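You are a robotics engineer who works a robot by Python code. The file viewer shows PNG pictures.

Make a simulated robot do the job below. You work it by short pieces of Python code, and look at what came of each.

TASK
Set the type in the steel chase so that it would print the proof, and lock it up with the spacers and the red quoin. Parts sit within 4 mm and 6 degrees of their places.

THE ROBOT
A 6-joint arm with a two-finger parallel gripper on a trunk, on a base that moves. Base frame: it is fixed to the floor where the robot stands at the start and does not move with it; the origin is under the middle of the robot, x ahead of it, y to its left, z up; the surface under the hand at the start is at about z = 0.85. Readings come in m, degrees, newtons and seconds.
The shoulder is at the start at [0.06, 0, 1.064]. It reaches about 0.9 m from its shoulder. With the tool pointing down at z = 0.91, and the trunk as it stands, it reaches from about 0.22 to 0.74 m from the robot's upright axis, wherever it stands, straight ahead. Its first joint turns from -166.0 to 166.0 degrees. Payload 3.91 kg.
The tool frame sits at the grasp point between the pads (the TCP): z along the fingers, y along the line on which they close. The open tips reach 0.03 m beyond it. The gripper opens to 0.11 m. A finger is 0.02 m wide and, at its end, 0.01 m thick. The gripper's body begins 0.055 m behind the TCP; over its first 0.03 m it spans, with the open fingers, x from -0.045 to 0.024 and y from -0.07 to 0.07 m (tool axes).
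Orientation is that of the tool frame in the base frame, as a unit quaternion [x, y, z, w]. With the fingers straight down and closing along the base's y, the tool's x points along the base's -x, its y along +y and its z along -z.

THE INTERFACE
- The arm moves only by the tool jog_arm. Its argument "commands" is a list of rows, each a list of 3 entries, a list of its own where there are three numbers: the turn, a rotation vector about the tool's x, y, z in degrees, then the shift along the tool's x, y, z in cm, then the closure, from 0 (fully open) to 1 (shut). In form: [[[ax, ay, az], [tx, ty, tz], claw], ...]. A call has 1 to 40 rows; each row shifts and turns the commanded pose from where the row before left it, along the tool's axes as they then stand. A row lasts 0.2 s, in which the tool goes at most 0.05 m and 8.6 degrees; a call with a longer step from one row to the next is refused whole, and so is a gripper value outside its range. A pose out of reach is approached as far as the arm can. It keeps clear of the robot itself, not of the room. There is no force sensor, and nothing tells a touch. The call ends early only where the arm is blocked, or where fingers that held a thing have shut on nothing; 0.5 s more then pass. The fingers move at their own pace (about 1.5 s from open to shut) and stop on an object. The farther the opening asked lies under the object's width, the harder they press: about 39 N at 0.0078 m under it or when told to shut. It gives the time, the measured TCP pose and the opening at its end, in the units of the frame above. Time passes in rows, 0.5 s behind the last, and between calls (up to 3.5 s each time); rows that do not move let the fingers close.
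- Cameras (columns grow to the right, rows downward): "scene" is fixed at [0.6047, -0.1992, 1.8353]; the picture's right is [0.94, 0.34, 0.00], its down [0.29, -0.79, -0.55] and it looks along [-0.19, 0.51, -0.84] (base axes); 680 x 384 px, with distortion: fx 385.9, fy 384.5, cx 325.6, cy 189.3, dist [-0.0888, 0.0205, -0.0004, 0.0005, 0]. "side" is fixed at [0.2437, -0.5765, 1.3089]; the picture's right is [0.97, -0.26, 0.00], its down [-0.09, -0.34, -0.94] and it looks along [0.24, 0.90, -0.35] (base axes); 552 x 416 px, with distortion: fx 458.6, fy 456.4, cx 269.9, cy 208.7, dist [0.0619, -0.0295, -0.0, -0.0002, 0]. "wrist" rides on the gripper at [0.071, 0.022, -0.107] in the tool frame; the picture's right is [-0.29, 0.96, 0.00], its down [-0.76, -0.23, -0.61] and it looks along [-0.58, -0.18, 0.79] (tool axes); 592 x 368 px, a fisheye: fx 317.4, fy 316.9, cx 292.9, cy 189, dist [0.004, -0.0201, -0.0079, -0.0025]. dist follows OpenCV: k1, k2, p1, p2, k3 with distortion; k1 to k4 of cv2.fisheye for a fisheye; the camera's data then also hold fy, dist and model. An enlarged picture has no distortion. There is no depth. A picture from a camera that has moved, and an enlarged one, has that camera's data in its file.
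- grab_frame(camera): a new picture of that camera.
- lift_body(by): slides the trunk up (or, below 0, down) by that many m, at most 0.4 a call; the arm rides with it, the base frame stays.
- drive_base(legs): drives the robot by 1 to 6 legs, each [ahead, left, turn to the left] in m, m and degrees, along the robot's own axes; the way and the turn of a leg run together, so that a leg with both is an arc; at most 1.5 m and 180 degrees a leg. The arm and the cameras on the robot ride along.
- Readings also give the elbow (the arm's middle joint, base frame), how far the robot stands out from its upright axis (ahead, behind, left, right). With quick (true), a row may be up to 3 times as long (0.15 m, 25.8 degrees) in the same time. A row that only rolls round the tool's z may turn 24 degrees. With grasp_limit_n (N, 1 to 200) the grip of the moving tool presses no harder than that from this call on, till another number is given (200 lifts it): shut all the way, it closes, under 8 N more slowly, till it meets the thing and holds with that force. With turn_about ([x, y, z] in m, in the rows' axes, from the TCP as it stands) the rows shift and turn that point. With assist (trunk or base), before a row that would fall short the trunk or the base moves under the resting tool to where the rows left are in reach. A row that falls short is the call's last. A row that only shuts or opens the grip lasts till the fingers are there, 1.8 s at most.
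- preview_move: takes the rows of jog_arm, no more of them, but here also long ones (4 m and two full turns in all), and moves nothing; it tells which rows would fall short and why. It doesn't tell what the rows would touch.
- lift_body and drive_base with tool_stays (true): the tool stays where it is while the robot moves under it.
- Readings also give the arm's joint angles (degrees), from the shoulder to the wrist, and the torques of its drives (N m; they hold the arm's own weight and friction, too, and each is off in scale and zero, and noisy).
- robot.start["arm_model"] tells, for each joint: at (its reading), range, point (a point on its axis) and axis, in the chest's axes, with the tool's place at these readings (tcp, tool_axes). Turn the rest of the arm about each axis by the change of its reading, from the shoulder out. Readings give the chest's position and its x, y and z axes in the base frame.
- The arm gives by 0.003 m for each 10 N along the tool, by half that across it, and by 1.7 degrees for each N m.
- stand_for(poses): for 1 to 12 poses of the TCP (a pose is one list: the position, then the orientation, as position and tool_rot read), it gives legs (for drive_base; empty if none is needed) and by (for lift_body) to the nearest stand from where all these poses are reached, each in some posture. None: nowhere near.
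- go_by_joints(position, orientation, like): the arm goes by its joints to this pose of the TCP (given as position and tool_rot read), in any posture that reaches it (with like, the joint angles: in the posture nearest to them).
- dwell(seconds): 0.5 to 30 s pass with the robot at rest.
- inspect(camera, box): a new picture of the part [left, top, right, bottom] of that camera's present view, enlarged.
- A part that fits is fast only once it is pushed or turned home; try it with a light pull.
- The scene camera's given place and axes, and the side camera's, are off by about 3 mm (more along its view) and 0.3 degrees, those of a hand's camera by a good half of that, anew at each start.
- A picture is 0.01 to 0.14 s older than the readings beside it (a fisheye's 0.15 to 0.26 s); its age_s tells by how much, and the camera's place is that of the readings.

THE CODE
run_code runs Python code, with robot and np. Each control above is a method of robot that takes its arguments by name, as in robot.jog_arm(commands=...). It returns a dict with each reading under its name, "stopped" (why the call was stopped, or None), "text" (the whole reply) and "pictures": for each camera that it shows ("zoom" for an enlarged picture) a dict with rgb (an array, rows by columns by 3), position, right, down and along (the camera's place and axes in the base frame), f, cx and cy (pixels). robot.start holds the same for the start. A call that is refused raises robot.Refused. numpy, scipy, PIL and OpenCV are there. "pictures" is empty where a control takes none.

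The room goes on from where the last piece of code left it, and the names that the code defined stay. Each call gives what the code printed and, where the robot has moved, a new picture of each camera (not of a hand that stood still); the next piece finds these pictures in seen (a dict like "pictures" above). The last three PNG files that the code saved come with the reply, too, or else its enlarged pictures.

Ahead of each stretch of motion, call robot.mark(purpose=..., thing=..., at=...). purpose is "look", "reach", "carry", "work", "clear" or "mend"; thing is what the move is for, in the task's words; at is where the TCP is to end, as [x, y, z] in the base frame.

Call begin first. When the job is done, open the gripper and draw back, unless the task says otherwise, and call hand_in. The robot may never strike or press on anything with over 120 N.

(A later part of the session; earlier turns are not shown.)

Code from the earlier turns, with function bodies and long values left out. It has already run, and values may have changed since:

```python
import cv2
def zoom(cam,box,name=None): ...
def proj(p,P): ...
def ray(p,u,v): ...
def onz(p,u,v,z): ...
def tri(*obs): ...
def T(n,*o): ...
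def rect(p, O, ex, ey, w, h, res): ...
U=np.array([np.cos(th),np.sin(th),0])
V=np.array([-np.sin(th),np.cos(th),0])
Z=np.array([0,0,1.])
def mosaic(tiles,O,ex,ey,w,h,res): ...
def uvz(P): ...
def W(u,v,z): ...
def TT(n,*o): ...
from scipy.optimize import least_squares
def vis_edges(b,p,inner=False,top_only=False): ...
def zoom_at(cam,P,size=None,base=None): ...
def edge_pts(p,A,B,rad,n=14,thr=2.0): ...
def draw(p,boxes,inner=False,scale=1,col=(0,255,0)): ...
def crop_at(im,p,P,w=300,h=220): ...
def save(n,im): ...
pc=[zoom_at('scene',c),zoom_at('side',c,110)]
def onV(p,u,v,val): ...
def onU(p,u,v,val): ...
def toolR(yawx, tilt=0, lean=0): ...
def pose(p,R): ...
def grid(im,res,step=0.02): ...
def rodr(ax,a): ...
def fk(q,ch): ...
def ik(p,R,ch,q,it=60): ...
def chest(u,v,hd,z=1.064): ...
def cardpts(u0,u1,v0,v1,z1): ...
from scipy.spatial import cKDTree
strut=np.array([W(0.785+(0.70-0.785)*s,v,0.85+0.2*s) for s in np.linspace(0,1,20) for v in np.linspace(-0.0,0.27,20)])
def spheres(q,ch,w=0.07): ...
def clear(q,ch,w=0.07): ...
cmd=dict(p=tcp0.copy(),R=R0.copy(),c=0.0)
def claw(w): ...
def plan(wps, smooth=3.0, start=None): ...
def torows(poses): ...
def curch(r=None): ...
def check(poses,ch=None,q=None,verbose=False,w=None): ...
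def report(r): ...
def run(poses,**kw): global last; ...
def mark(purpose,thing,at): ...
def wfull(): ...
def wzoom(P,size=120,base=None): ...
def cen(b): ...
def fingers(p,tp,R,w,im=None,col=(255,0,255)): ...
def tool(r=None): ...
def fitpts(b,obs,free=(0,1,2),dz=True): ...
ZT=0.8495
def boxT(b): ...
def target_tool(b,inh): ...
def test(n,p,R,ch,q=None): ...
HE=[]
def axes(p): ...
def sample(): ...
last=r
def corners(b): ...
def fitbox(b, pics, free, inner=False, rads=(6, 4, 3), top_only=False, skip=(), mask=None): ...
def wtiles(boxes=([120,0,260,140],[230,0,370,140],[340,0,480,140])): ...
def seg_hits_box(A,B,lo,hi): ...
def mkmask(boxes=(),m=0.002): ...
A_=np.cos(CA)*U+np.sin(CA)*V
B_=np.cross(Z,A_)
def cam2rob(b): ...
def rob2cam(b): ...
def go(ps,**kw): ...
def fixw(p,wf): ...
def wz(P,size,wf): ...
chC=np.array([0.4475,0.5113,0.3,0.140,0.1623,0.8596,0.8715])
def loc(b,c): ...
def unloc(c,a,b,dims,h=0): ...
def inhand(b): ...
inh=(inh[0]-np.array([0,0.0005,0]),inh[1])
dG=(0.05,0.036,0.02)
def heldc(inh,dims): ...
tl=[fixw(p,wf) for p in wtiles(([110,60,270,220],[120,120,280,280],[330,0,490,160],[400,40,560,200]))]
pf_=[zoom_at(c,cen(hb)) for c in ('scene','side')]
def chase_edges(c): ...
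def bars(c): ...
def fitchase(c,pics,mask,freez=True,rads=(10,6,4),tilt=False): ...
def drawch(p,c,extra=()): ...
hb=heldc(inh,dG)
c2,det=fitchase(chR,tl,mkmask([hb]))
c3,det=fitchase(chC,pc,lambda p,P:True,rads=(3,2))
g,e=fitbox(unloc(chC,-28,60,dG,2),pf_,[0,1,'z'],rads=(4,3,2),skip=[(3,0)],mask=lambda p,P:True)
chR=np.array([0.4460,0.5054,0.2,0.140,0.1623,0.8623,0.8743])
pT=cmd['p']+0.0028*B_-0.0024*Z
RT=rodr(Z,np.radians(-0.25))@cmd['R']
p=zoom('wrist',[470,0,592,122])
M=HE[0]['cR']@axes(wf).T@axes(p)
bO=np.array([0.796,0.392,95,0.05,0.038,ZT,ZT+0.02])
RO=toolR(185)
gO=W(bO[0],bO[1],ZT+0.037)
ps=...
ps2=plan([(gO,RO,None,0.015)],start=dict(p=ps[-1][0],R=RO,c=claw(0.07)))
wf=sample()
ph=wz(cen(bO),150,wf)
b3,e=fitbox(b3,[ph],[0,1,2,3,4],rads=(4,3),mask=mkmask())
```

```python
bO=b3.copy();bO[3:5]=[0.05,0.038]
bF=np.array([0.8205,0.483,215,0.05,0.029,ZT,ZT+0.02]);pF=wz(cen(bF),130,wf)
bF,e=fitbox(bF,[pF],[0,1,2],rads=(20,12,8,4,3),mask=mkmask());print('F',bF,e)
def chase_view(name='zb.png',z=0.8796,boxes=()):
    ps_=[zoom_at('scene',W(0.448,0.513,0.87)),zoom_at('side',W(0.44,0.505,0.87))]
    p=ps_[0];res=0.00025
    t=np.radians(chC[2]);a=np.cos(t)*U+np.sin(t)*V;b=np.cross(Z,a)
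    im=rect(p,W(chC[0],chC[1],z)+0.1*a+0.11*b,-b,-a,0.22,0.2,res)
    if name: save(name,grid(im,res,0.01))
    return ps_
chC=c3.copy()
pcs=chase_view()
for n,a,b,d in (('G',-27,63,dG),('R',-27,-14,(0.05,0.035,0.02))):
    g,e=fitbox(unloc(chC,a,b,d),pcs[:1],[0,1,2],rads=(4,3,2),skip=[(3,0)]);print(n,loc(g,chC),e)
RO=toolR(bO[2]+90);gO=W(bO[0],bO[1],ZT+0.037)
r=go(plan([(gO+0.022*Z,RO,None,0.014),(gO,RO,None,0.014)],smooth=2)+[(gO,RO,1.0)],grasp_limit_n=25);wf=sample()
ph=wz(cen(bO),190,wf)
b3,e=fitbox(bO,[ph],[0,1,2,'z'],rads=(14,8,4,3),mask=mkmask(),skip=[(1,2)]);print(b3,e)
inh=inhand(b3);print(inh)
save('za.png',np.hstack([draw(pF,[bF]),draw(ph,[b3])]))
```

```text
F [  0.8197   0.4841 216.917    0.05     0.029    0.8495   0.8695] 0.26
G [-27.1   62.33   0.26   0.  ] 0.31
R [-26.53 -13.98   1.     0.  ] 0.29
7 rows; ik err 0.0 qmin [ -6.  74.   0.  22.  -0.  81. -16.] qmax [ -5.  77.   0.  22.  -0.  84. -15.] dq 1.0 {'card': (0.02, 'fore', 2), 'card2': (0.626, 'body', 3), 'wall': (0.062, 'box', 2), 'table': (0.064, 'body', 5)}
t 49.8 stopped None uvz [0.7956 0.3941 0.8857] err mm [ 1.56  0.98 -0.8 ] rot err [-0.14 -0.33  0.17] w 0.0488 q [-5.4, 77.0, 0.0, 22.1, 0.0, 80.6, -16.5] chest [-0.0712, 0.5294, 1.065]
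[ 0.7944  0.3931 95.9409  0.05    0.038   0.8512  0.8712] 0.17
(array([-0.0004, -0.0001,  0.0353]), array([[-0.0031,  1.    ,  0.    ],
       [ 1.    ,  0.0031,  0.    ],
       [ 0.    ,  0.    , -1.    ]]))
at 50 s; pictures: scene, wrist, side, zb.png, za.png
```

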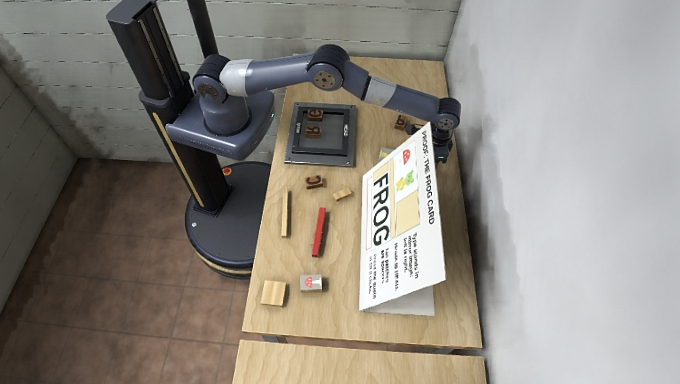

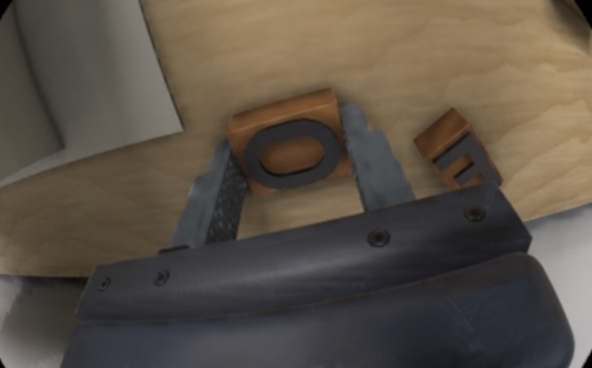

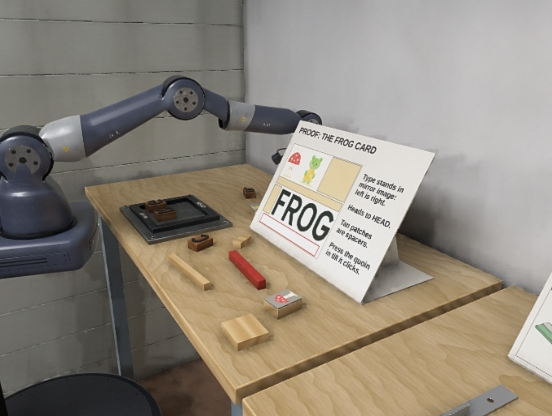

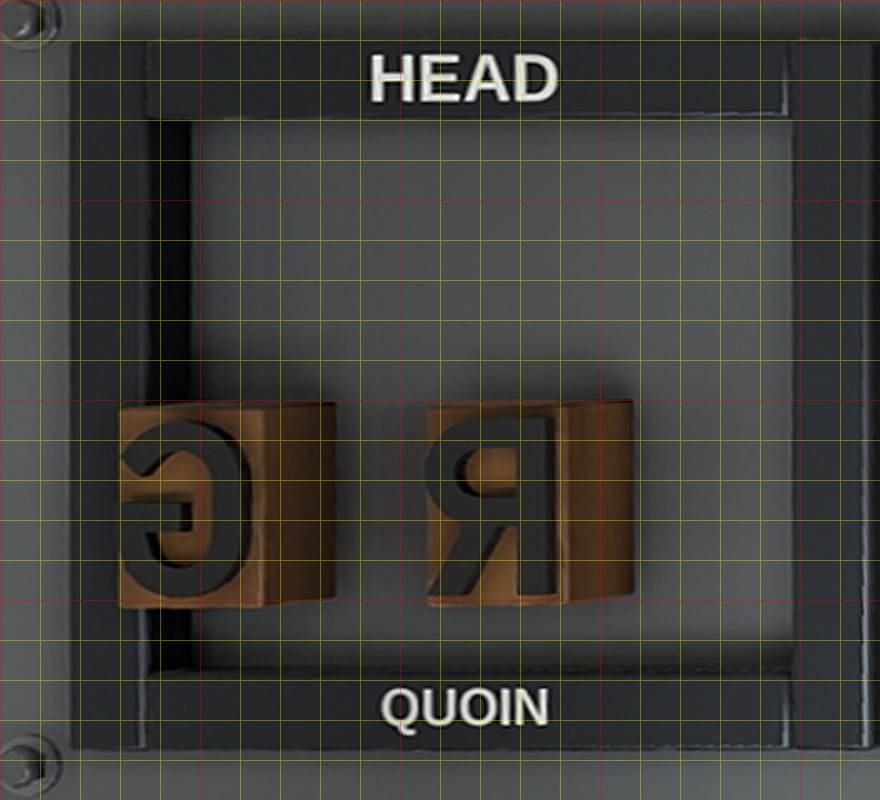

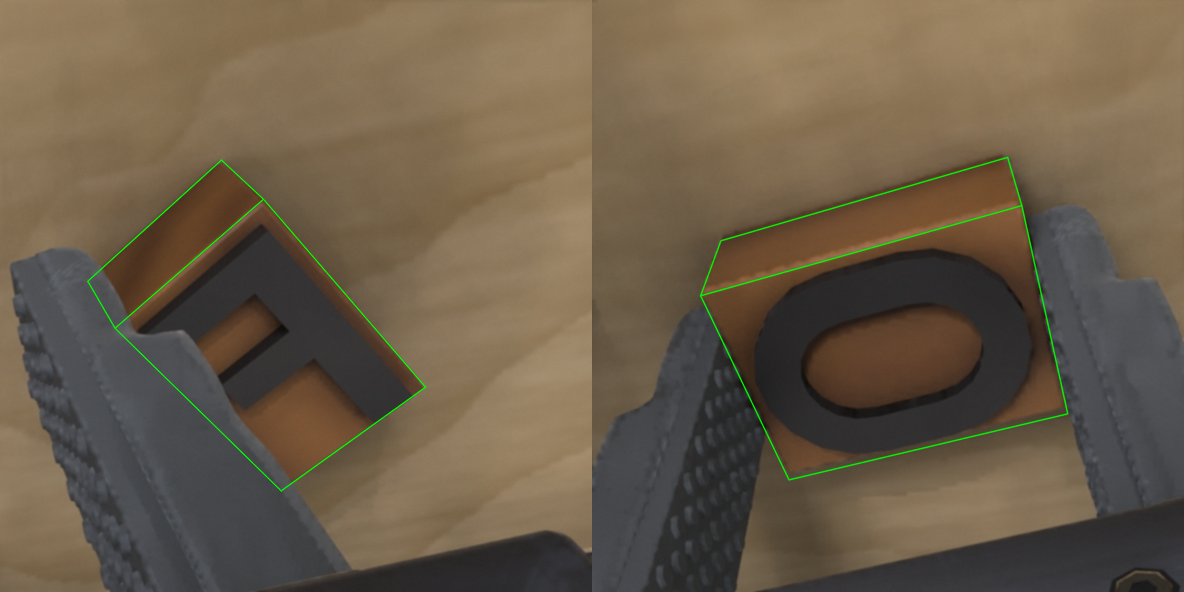

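```python
dO=(0.05,0.038,0.02);dR=(0.05,0.035,0.02)
pT,RT=target_tool(unloc(chR,-27.0,24.3,dO,27),inh)
mark('carry','type O',pT-0.027*Z)
r=go(plan([(gO+0.025*Z,RO,None,0.018),(W(0.785,0.41,0.935),RO,None,0.022),(W(0.74,0.445,0.945),RO,None,0.035),(W(0.63,0.48,0.952),toolR(160),None,0.04),(pT+0.022*Z,RT,None,0.04),(pT,RT,None,0.014)]));wf=sample()
def measure(dims,others=(),boxes=([110,0,290,180],[100,100,280,280],[300,0,480,180],[380,40,560,220]),wf=None,name='za.png'):
    hb=heldc(inh,dims)
    tl=[fixw(p,wf) for p in wtiles(boxes)]
    ob=[unloc(chR,a,b,d) for n,a,b,d in others]
    hi=lambda b:np.r_[b[:6],b[6]+0.002]
    c2,det=fitchase(chR,tl,mkmask([hi(x) for x in [hb]+ob]));print('chase',c2,det);print('held',loc(hb,c2))
    fo=[]
    for k,(n,a,b,d) in enumerate(others):
        try:
            g,e=fitbox(unloc(c2,a,b,d),tl,[0,1,2],rads=(8,5,3),mask=mkmask([hi(x) for x in [hb]+ob[:k]+ob[k+1:]],0.0),skip=[(1,2)],top_only=True);print(n,loc(g,c2),e);fo.append(g)
        except Exception as ex_: print(n,'not seen')
    save(name,np.vstack([np.hstack([drawch(p,c2,[hb]+fo) for p in tl[i:i+2]]) for i in (0,2)]))
    return hb,c2,tl
hb,c2,tl=measure(dO,[('G',-27,63,dG),('R',-26.5,-14,dR)],wf=wf)
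pf_=[zoom_at(c,cen(hb)) for c in ('scene','side')]
l=loc(hb,c2);g,e=fitbox(unloc(chC,l[0],l[1],dO,l[3]),pf_,[0,1,'z'],rads=(4,3,2),skip=[(3,0)]);print('cams',loc(g,chC),e)
save('zb.png',cv2.resize(np.hstack([crop_at(draw(p,[g]),p,cen(g),240,240) for p in pf_]),None,fx=2.5,fy=2.5,interpolation=cv2.INTER_CUBIC))
```

```text
21 rows; ik err 0.0 qmin [-19.  19.   0.  22.  -0.  38. -16.] qmax [ -5.  77.   0. 120.  -0.  82.  93.] dq 11.0 {'card': (0.021, 'fore', 0), 'card2': (0.626, 'body', 0), 'wall': (0.062, 'box', 0), 'table': (0.065, 'body', 0)}
t 54.9 stopped None uvz [0.4189 0.5304 0.9227] err mm [-0.07  0.41 -1.9 ] rot err [-0.25 -0.05 -0.03] w 0.0488 q [-18.9, 22.0, 0.0, 120.4, -0.4, 37.4, 93.2] chest [-0.0733, 0.5303, 1.0646]
chase [0.447  0.5056 0.3008 0.14   0.1623 0.8633 0.8753] {(0, 2, 3): (29, 0.0), (0, 3, 0): (41, 0.2), (0, 6, 7): (29, 2.5), (1, 2, 3): (37, -0.5), (1, 3, 0): (25, -0.2), (0, 0, 1): (79, 0.2), (0, 4, 5): (86, 0.9), (1, 0, 1): (53, -2.5)}
held [-27.98  24.15  -0.1   25.99]
G [-27.52  63.94  -0.04   0.  ] 0.23
R not seen
cams [-28.1   23.81   0.    25.3 ] 0.59
at 55 s; pictures: scene, wrist, side, za.png, zb.png
```

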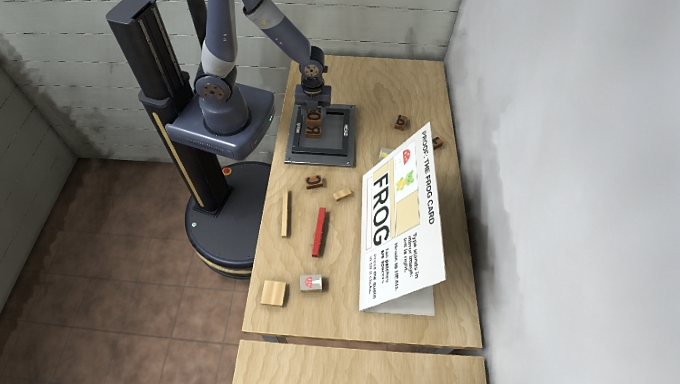

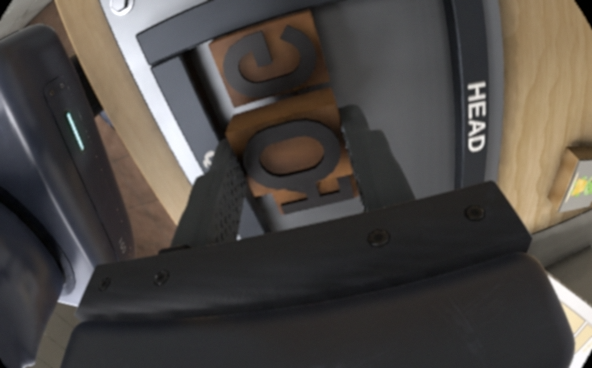

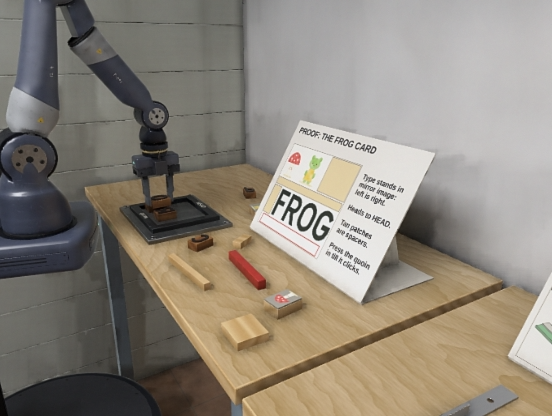

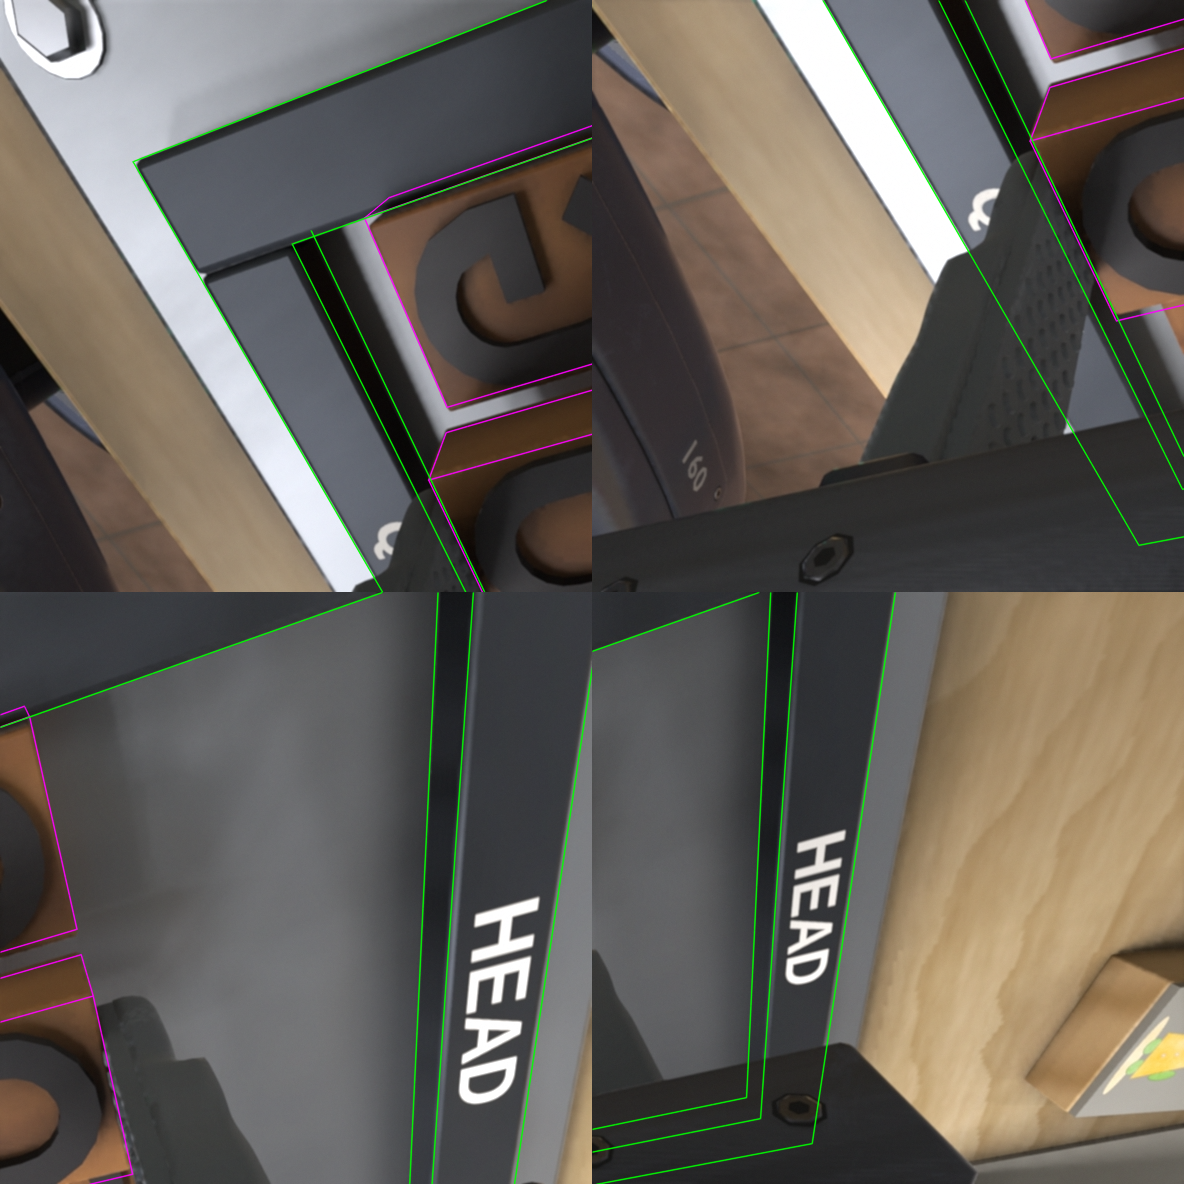

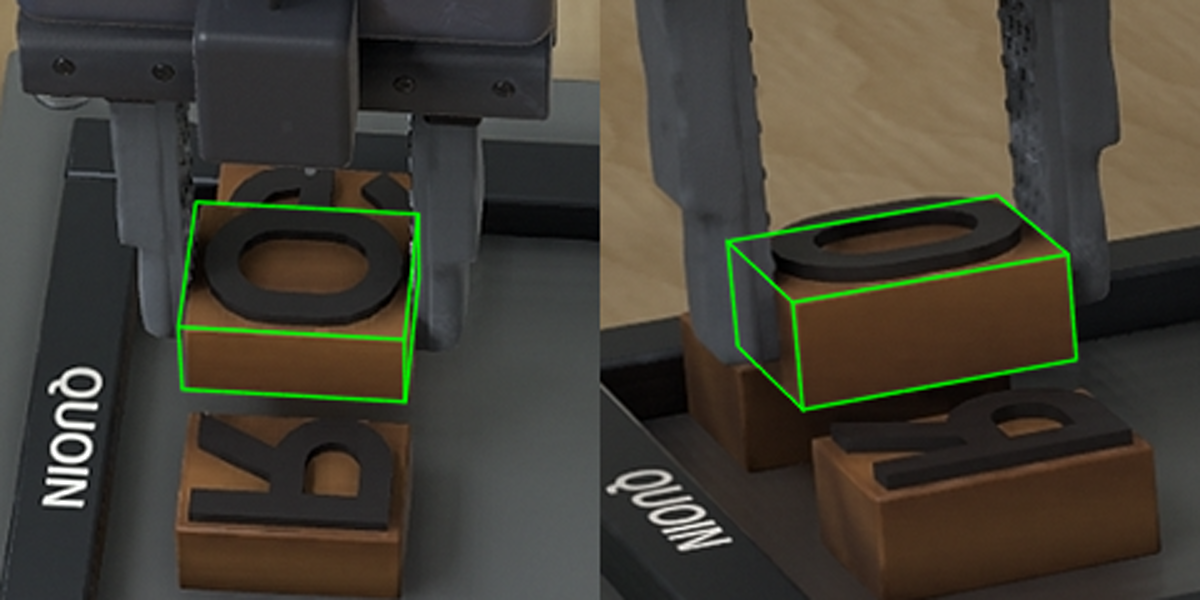

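```python
p1=cmd['p']+0.0008*A_+0.0005*B_;RT=cmd['R'].copy();pT=p1-0.0255*Z+0.0013*B_
r=run(plan([(p1-0.002*Z,RT,None,0.004),(p1-0.022*Z,RT,None,0.008),(pT,RT,None,0.004)],smooth=1.5));wf=sample()
hb,c2,tl=measure(dO,[('G',-27,63,dG)],wf=wf)
pcs=chase_view()
```

```text
t 56.3 stopped None uvz [0.42   0.5307 0.8987] err mm [ 0.24 -1.18 -0.4 ] rot err [-0.34 -0.12 -0.03] w 0.0488 q [-19.2, 26.6, 0.0, 120.9, -0.5, 32.3, 93.6] chest [-0.0734, 0.5303, 1.0647]
chase [0.4458 0.5067 0.3533 0.14   0.1623 0.862  0.874 ] {(0, 2, 3): (29, -0.5), (0, 3, 0): (45, 0.0), (0, 6, 7): (28, 3.2), (1, 2, 3): (40, -0.3), (1, 3, 0): (26, -0.2), (0, 0, 1): (70, -0.4), (0, 4, 5): (76, 0.9), (1, 0, 1): (27, -3.1)}
held [-25.92  24.88  -0.15   1.76]
G [-27.5   62.65  -0.01   0.  ] 0.25
at 56 s; pictures: scene, wrist, side, za.png, zb.png
```

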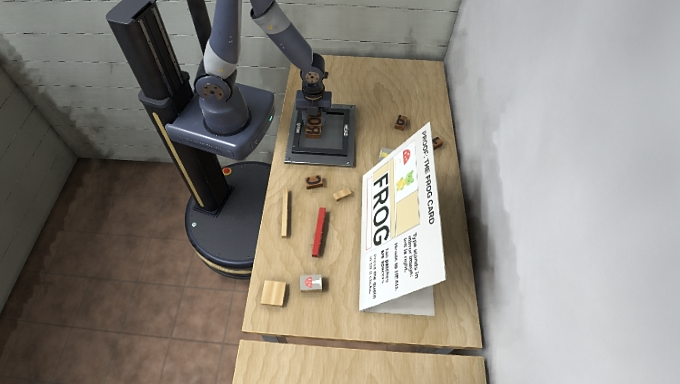

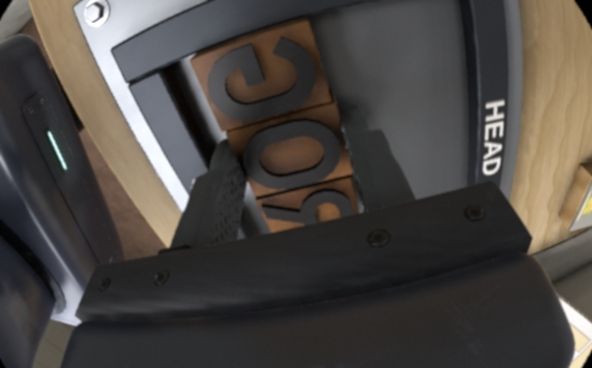

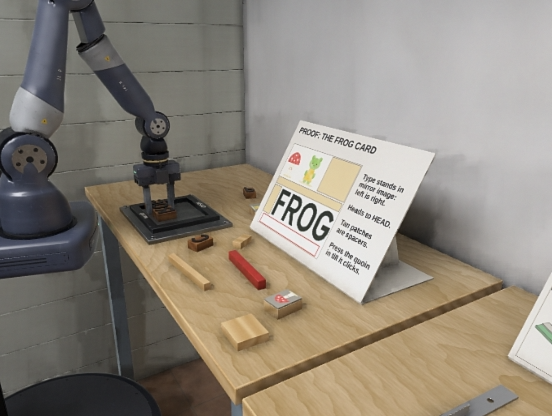

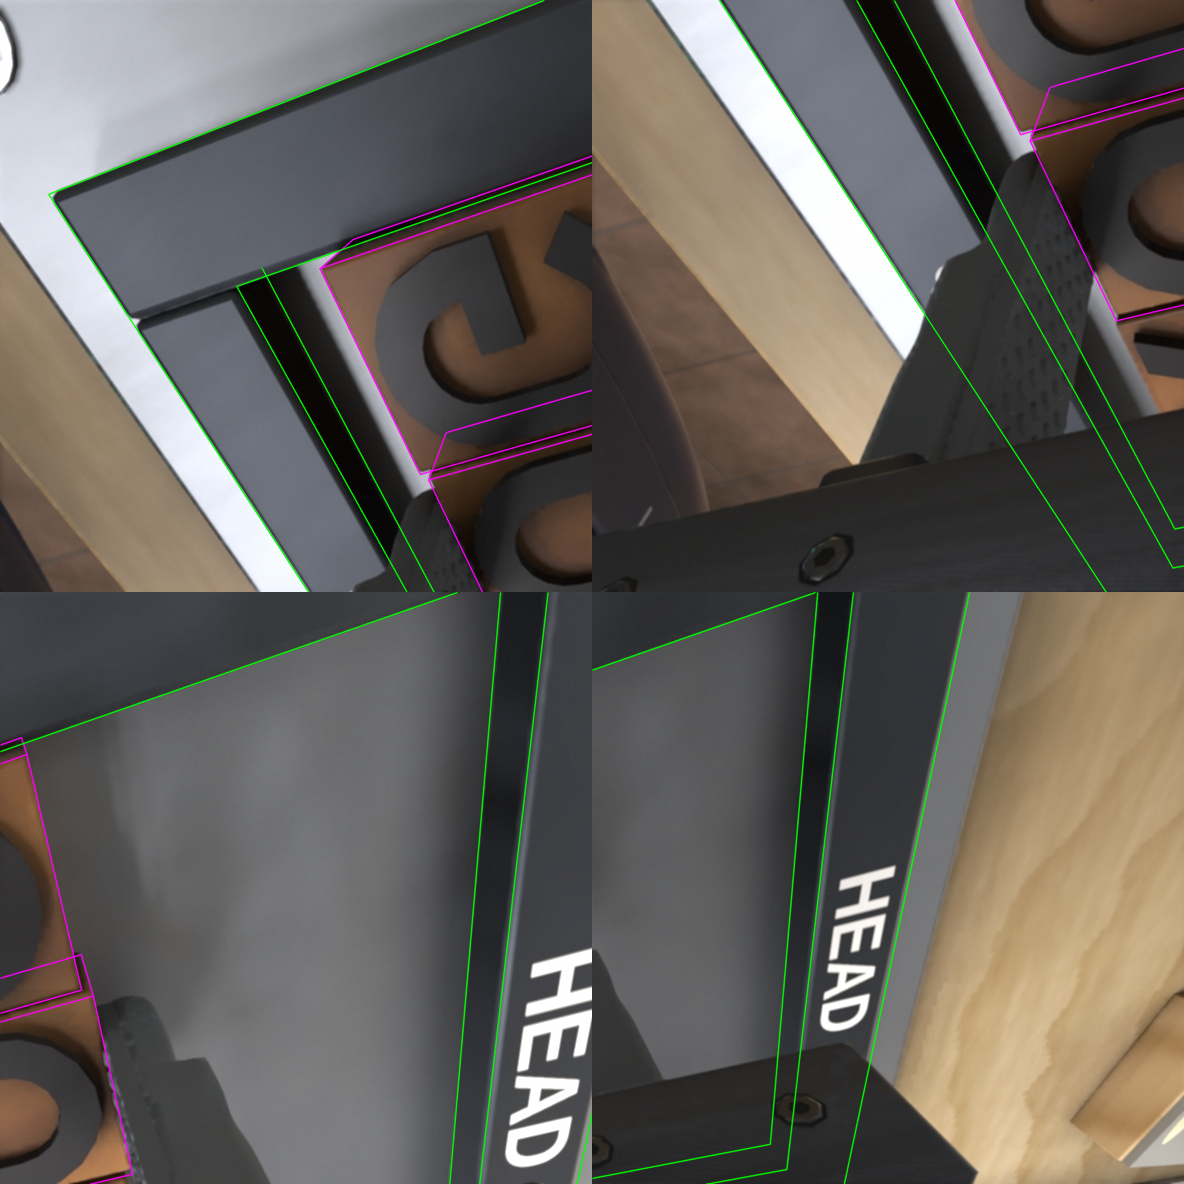

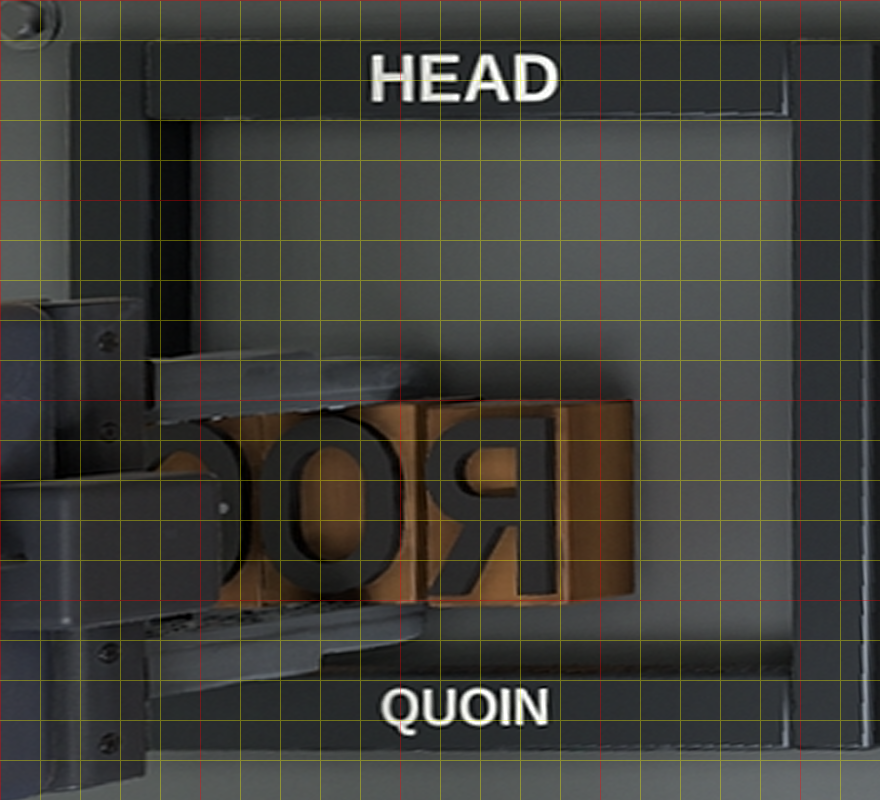

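```python
pT=cmd['p']-0.001*Z-0.0009*A_
r=run([(pT,RT,1.0)])
mark('clear','type O',pT+0.035*Z)
r=run([(pT,RT,claw(0.056))])
tF=12;xF=bF[2]-90
RF=toolR(xF,-tF);fw=-(np.cos(np.radians(xF))*U+np.sin(np.radians(xF))*V)
gF=W(bF[0],bF[1],ZT+0.008)+0.0015*fw-0.03*RF[:,2]
ps=plan([(pT+0.04*Z,RT,None,0.02),(W(0.72,0.505,0.952),RF,claw(0.07),0.042),(gF-0.045*RF[:,2],RF,None,0.03)])
ps2=plan([(gF,RF,None,0.015)],start=dict(p=ps[-1][0],R=RF,c=claw(0.07)));check(ps+ps2)
print(robot.preview_move(commands=torows(ps+ps2))['text'])
mark('reach','type F',gF)
r=go(ps);wf=sample()
ph=wz(cen(bF),150,wf)
b3,e=fitbox(bF,[ph],[0,1,2,'z'],rads=(14,8,4,3),mask=mkmask(),skip=[(1,2)]);print(b3,e)
save('za.png',draw(ph,[b3]))
```

```text
t 56.6 stopped None uvz [0.42   0.5307 0.8987] err mm [ 1.14 -1.17  0.6 ] rot err [-0.34 -0.12 -0.03] w 0.0488 q [-19.2, 26.7, 0.0, 120.9, -0.5, 32.4, 93.7] chest [-0.0734, 0.5302, 1.0647]
t 57.2 stopped None uvz [0.4182 0.5335 0.8966] err mm [-0.69  1.62 -1.5 ] rot err [-0.06 -0.48  0.13] w 0.0557 q [-19.1, 26.7, 0.0, 121.4, -0.1, 31.5, 93.2] chest [-0.0734, 0.5304, 1.0646]
22 rows; ik err 0.0 qmin [-19.  22.   0.  29. -11.  32.  57.] qmax [-16.  74.   0. 121.   0.  73.  93.] dq 9.0 {'card': (0.125, 'body', 11), 'card2': (0.748, 'body', 21), 'wall': (0.043, 'body', 20), 'table': (0.062, 'body', 21)}
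every row is in reach
16 rows; ik err 0.0 qmin [-19.  22.   0.  30. -11.  32.  57.] qmax [-17.  70.   0. 121.   0.  73.  93.] dq 9.0 {'card': (0.125, 'body', 11), 'card2': (0.756, 'body', 14), 'wall': (0.048, 'body', 15), 'table': (0.076, 'body', 0)}
t 61.4 stopped None uvz [0.8118 0.4943 0.9322] err mm [ 0.63 -0.99  1.34] rot err [-0.18 -0.03 -0.21] w 0.0693 q [-16.9, 69.4, 0.0, 30.5, -10.3, 73.2, 57.0] chest [-0.0717, 0.5299, 1.0642]
[  0.8196   0.4836 217.1591   0.05     0.029    0.8496   0.8696] 0.48
at 61 s; pictures: scene, wrist, side, za.png
```

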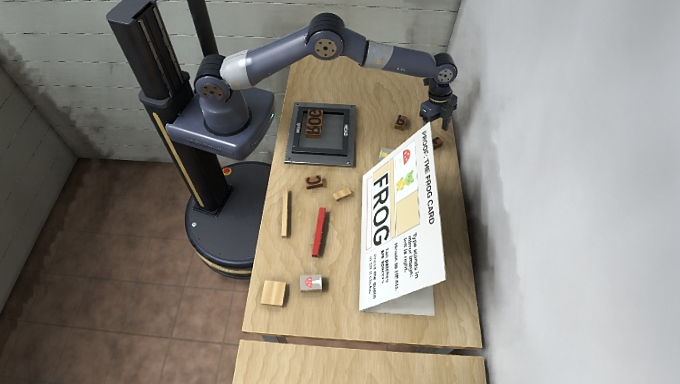

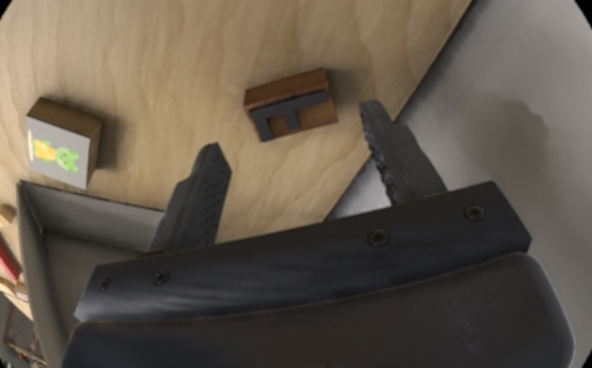

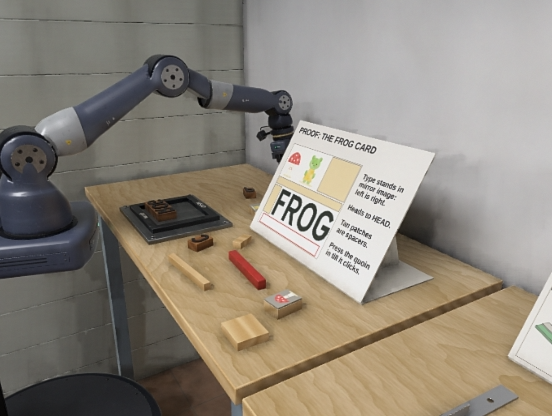

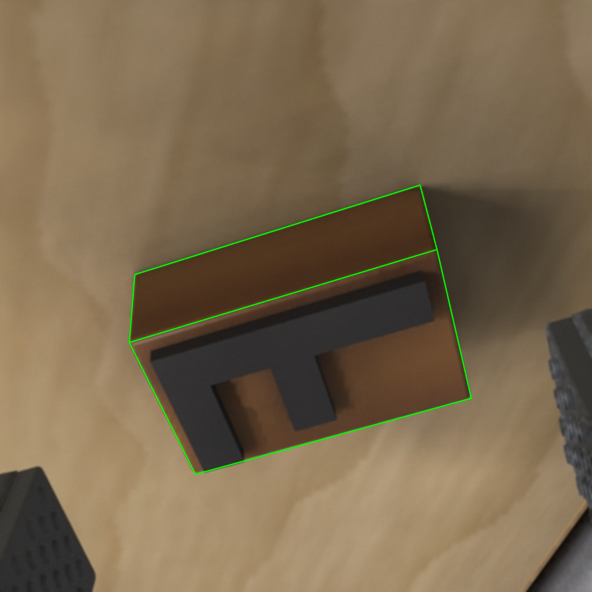

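```python
bFr=np.array([0.6655,0.4135,-11,0.056,0.058,ZT,ZT+0.0233]);pFr=wz(cen(bFr),130,wf)
bFr,e=fitbox(bFr,[pFr],[0,1,2],rads=(20,12,8,4,3));bFr,e=fitbox(bFr,[pFr],[0,1,2,3,4],rads=(8,4,3));print('frog',bFr,e)
gF=gF+W(-0.0001,-0.0005,0)
r=go(plan([(gF,RF,None,0.016)],smooth=2)+[(gF,RF,1.0)],grasp_limit_n=25);wf=sample()
ph=wz(cen(bF),190,wf)
b3,e=fitbox(bF,[ph],[0,1,2,'z'],rads=(14,8,4,3),mask=mkmask(),skip=[(3,0)]);print(b3,e)
inh=inhand(b3);print(inh)
save('zc.png',np.hstack([draw(pFr,[bFr]),draw(ph,[b3])]))
assert 0.047<last['gripper_width']<0.0505
dF=(0.05,0.029,0.02)
pT,RT=target_tool(unloc(chR,-27.0,-49.5,dF,3),inh)
mark('carry','type F',pT-0.003*Z+0.007*B_)
r=go(plan([(gF-0.055*RF[:,2],RF,None,0.022),(W(0.62,0.485,0.955),toolR((xF+270)/2,-tF),None,0.04),(pT+0.045*Z,RT,None,0.04),(pT,RT,None,0.014)]));wf=sample()
hb,c2,tl=measure(dF,[('R',-26.5,-14,dR)],wf=wf,boxes=([20,60,200,240],[100,60,280,240],[250,0,430,180],[300,60,480,240]))
```

```text
frog [  0.6632   0.4113 -10.7024   0.0558   0.0577   0.8495   0.8728] 0.23
6 rows; ik err 0.0 qmin [-17.  70.   0.  30. -10.  70.  57.] qmax [-16.  74.   0.  31. -10.  73.  57.] dq 1.0 {'card': (0.136, 'body', 0), 'card2': (0.748, 'body', 3), 'wall': (0.043, 'body', 3), 'table': (0.062, 'body', 4)}
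t 63.9 stopped None uvz [0.8177 0.4891 0.8861] err mm [ 1.01  1.72 -0.74] rot err [-0.31 -0.22 -0.2 ] w 0.0489 q [-16.4, 73.9, 0.0, 29.1, -10.6, 70.0, 57.1] chest [-0.0716, 0.5299, 1.0642]
[  0.8203   0.482  216.8572   0.05     0.029    0.8487   0.8687] 0.38
(array([ 0.0017, -0.0003,  0.0387]), array([[ 0.001 , -0.9781, -0.2079],
       [-1.    , -0.001 ,  0.    ],
       [-0.0002,  0.2079, -0.9781]]))
26 rows; ik err 0.0 qmin [ -17.   22.    0.   30.  -10.   40. -125.] qmax [  5.  74.   0. 118.  18.  72.  57.] dq 12.0 {'card': (0.085, 'body', 9), 'card2': (0.706, 'cam', 24), 'wall': (0.043, 'body', 0), 'table': (0.064, 'body', 0)}
t 69.9 stopped None uvz [0.4206 0.4494 0.902 ] err mm [ 1.75  0.03 -1.49] rot err [ 0.03 -0.13  0.16] w 0.0489 q [4.7, 28.4, 0.0, 117.7, 18.1, 39.4, -125.2] chest [-0.0727, 0.5293, 1.0639]
chase [0.4466 0.5057 0.0091 0.14   0.1623 0.8621 0.8741] {(0, 0, 1): (50, -0.2), (0, 1, 2): (103, 1.3), (0, 4, 5): (29, 2.9), (1, 0, 1): (50, 0.3), (1, 1, 2): (86, -0.0), (1, 5, 6): (81, -1.2), (0, 2, 3): (20, 1.4), (0, 6, 7): (18, 0.8), (1, 2, 3): (53, -0.2)}
held [-27.41 -49.86   0.19   3.24]
R not seen
at 70 s; pictures: scene, wrist, side, zc.png, za.png
```

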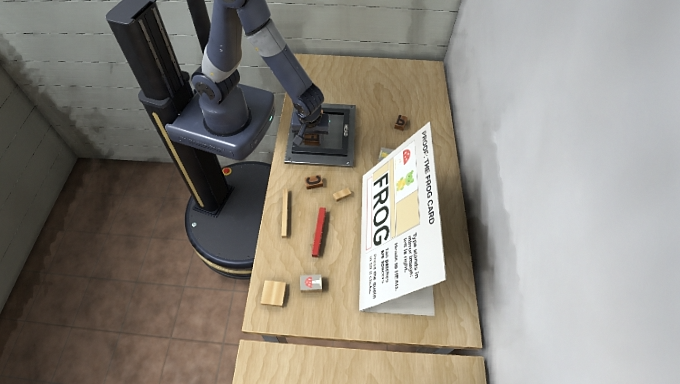

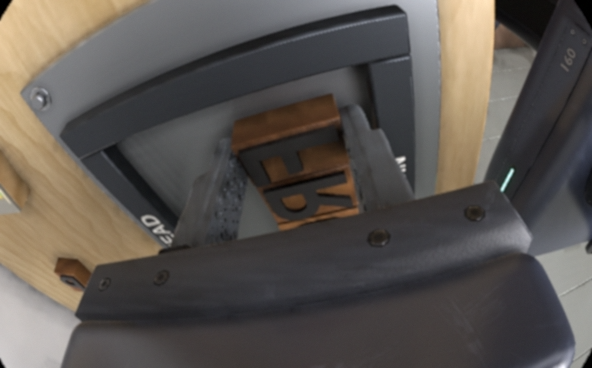

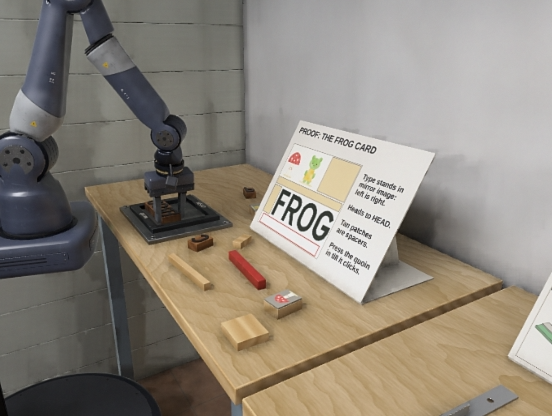

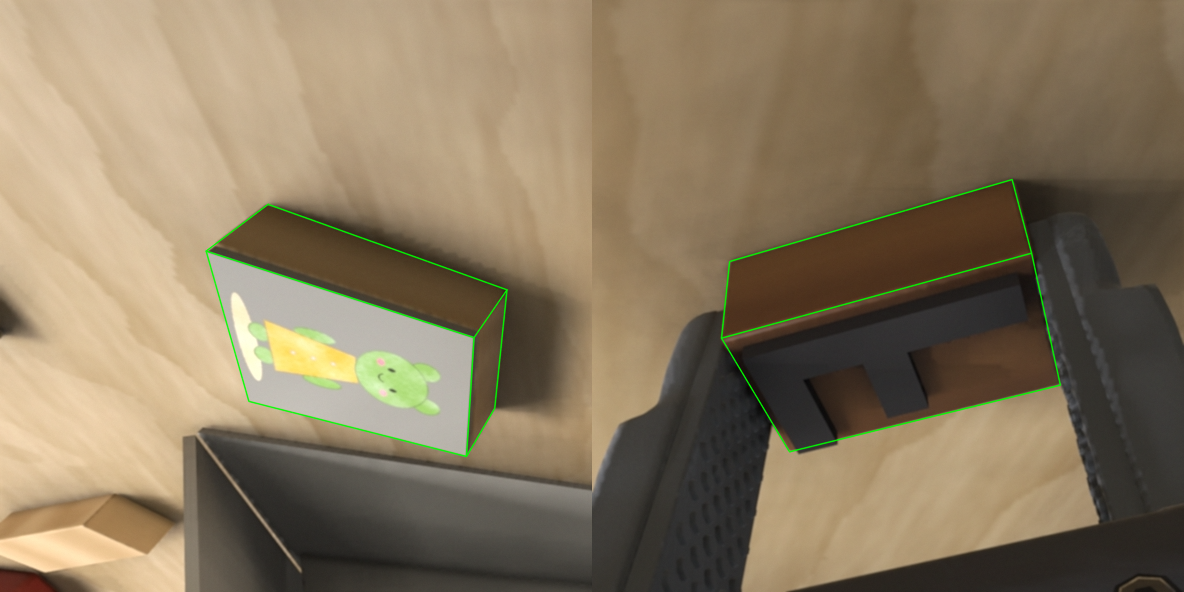

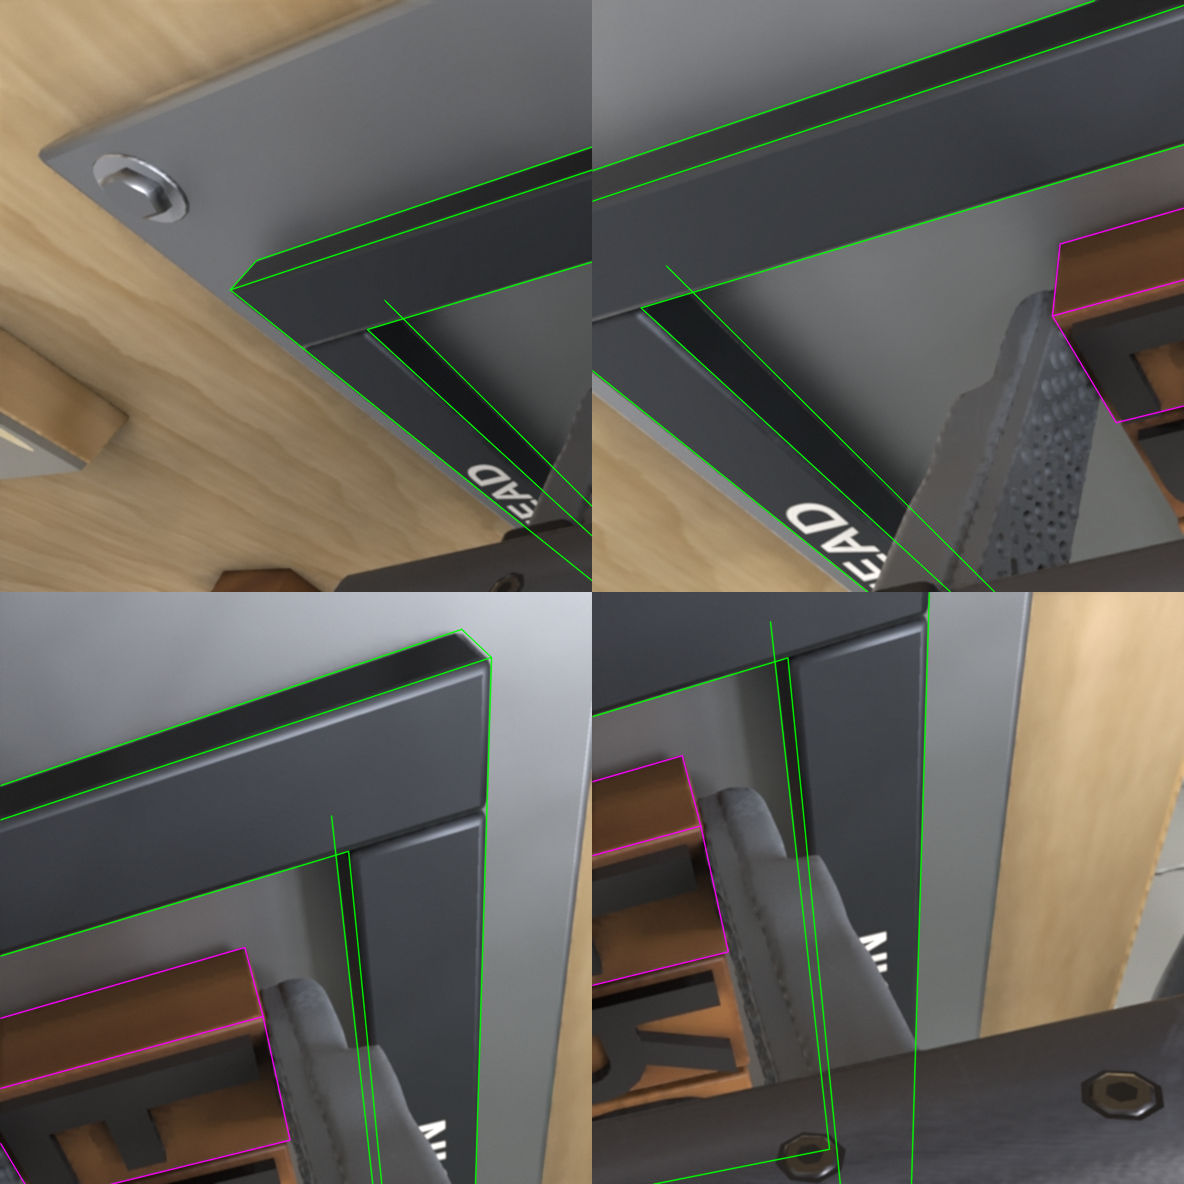

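```python
p1=cmd['p']-0.0027*Z+0.002*B_;pT=p1+0.0062*B_;RT=cmd['R'].copy()
r=run(plan([(p1,RT,None,0.004),(pT,RT,None,0.003)],smooth=1.5));wf=sample()
hb,c2,tl=measure(dF,[],wf=wf,boxes=([20,60,200,240],[100,60,280,240],[220,70,400,250],[300,60,480,240]))
ph=wz(cen(hb),190,wf)
b3,e=fitbox(hb,[ph],[0,1,2,'z'],rads=(8,4,3),mask=mkmask(),skip=[(3,0)]);print(loc(b3,c2),e)
save('zb.png',zoom_at('side',cen(hb))['rgb'])
```

```text
t 71.1 stopped None uvz [0.4197 0.4563 0.899 ] err mm [ 0.91 -1.28 -1.79] rot err [ 0.03 -0.13  0.16] w 0.0489 q [3.3, 28.7, 0.0, 118.2, 18.5, 38.3, -124.4] chest [-0.0727, 0.529, 1.0639]
chase [0.4457 0.5069 0.178  0.14   0.1623 0.8631 0.8751] {(0, 0, 1): (54, -0.3), (0, 1, 2): (98, 0.9), (0, 4, 5): (31, 3.2), (1, 0, 1): (47, 0.3), (1, 1, 2): (57, -0.9), (1, 5, 6): (52, -0.9), (0, 2, 3): (19, 1.6), (0, 6, 7): (17, 0.6), (1, 2, 3): (22, -0.9)}
held [-26.73 -42.79   0.02  -0.49]
[-26.7  -42.94  -0.27  -0.5 ] 0.5
at 71 s; pictures: scene, wrist, side, za.png, zb.png
```

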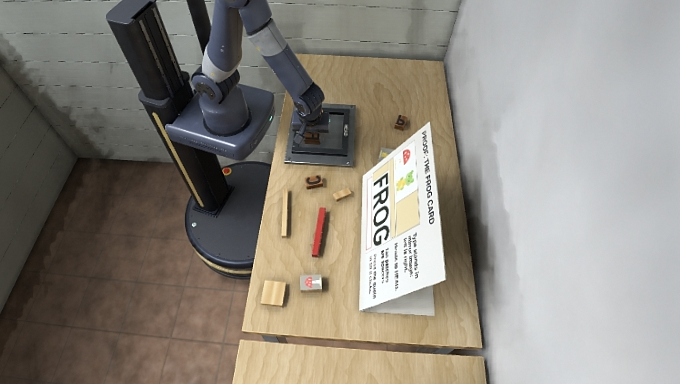

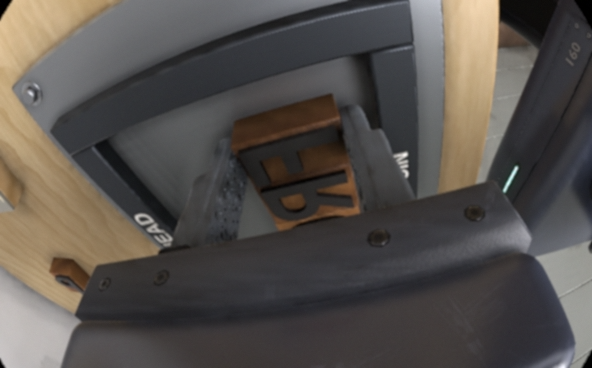

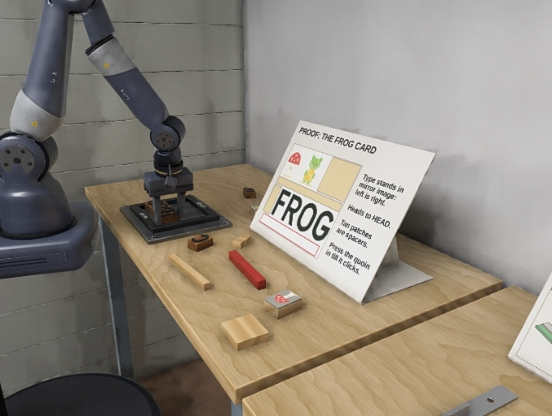

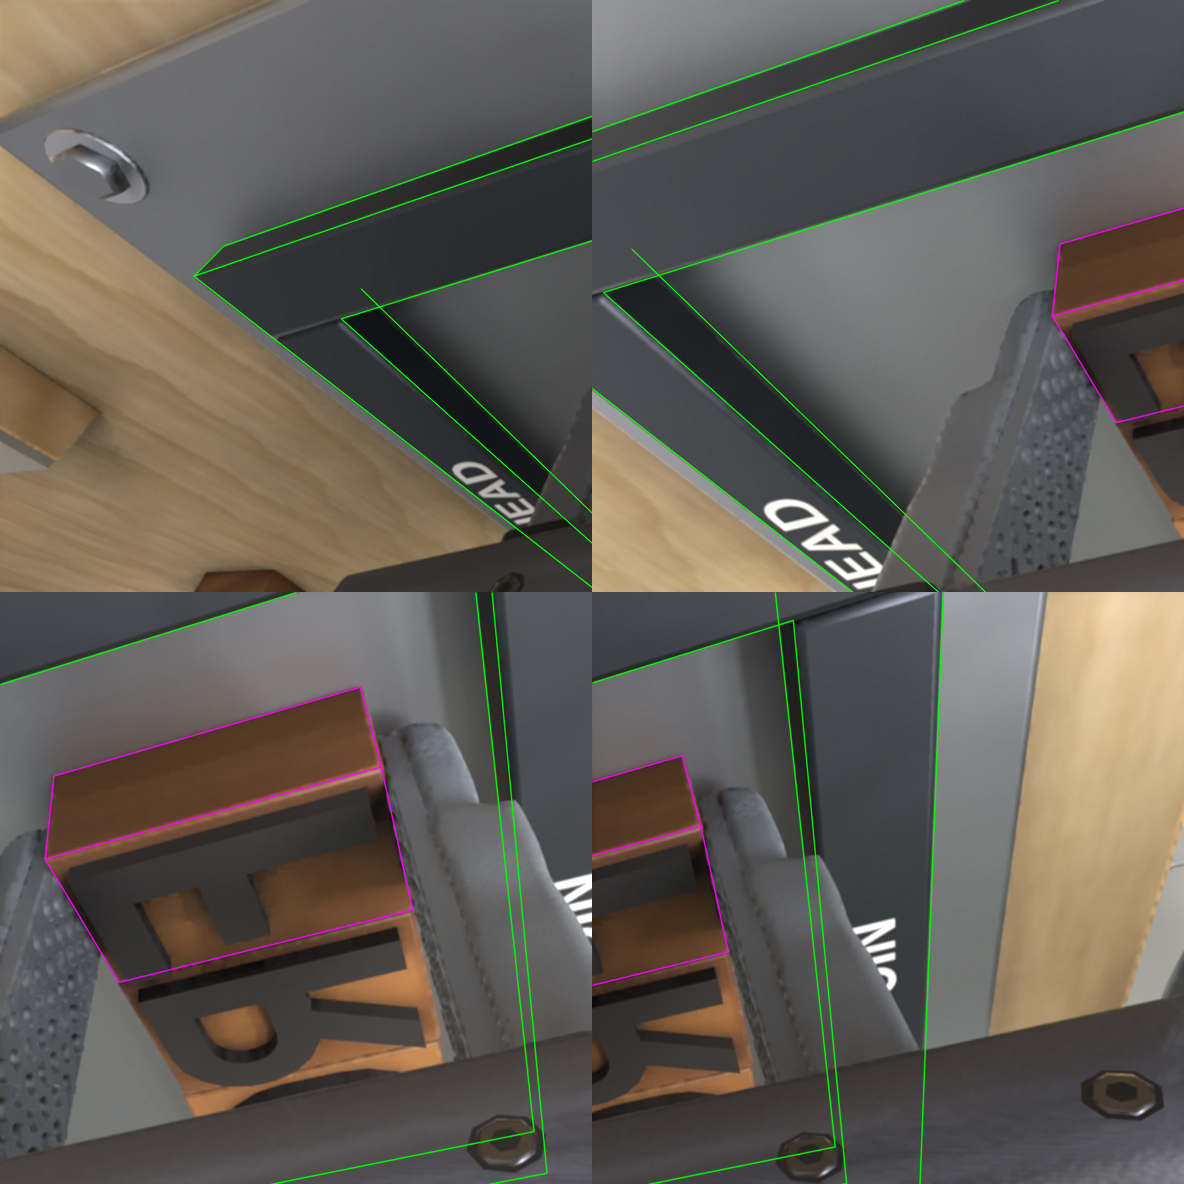

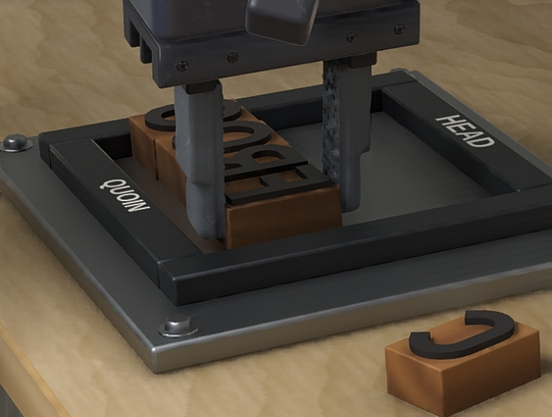

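```python
mark('clear','type F',pT+0.035*Z)
r=run([(pT,RT,claw(0.056))])
dM=(0.056,0.040,0.0233)
bM=np.array([0.4648,-0.0213,187.4,0.056,0.04,ZT,ZT+0.0233])
RM=toolR(bM[2]+90);gM=W(bM[0],bM[1],ZT+0.0145+0.03+0.0005)
ps=plan([(pT+0.04*Z,RT,None,0.02),(W(0.455,0.08,0.955),RM,claw(0.076),0.046),(gM+0.04*Z,RM,None,0.035)])
mark('reach','mushroom picture block',gM)
r=go(ps);wf=sample()
ph=wz(cen(bM),160,wf)
b3,e=fitbox(bM,[ph],[0,1,2],rads=(14,8,4,3),mask=mkmask());b3,e=fitbox(b3,[ph],[0,1,2,3,4],rads=(4,3),mask=mkmask());print(b3,e)
save('za.png',draw(ph,[b3]))
pcs=chase_view()
for n,a,b,d in (('G',-27,63,dG),('O',-27,26,dO),('R',-26.5,-10.5,dR),('F',-26.7,-42.8,dF)):
    g,e=fitbox(unloc(chC,a,b,d),pcs[:1],[0,1,2],rads=(3,2),skip=[(3,0)],top_only=True);print(n,loc(g,chC),e)
```

```text
t 71.6 stopped None uvz [0.4185 0.4579 0.8989] err mm [-0.32  0.31 -1.89] rot err [-0.06 -0.19  0.16] w 0.0557 q [3.1, 28.7, 0.0, 118.4, 18.6, 38.2, -124.2] chest [-0.0727, 0.5293, 1.0639]
17 rows; ik err 0.0 qmin [   3.   23.    0.   41.   -0.   39. -155.] qmax [  42.   64.    0.  118.   18.   76. -122.] dq 8.0 {'card': (0.09, 'fing', 16), 'card2': (0.333, 'fing', 16), 'wall': (0.378, 'body', 15), 'table': (0.077, 'body', 0)}
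t 76.0 stopped None uvz [ 0.466  -0.0203  0.9342] err mm [ 1.23  1.02 -0.3 ] rot err [0.   0.   0.26] w 0.075 q [42.2, 63.6, 0.0, 40.9, 0.0, 75.4, -155.3] chest [-0.0715, 0.5291, 1.0635]
[  0.4633  -0.0203 187.185    0.056    0.0403   0.8495   0.8728] 0.22
G [-27.16  65.29   0.57   0.  ] 0.27
O [-26.02  25.87   0.51   0.  ] 0.25
R [-26.32  -8.67   0.15   0.  ] 0.05
F [-26.49 -40.88  -0.08   0.  ] 0.21
at 76 s; pictures: scene, wrist, side, za.png, zb.png
```

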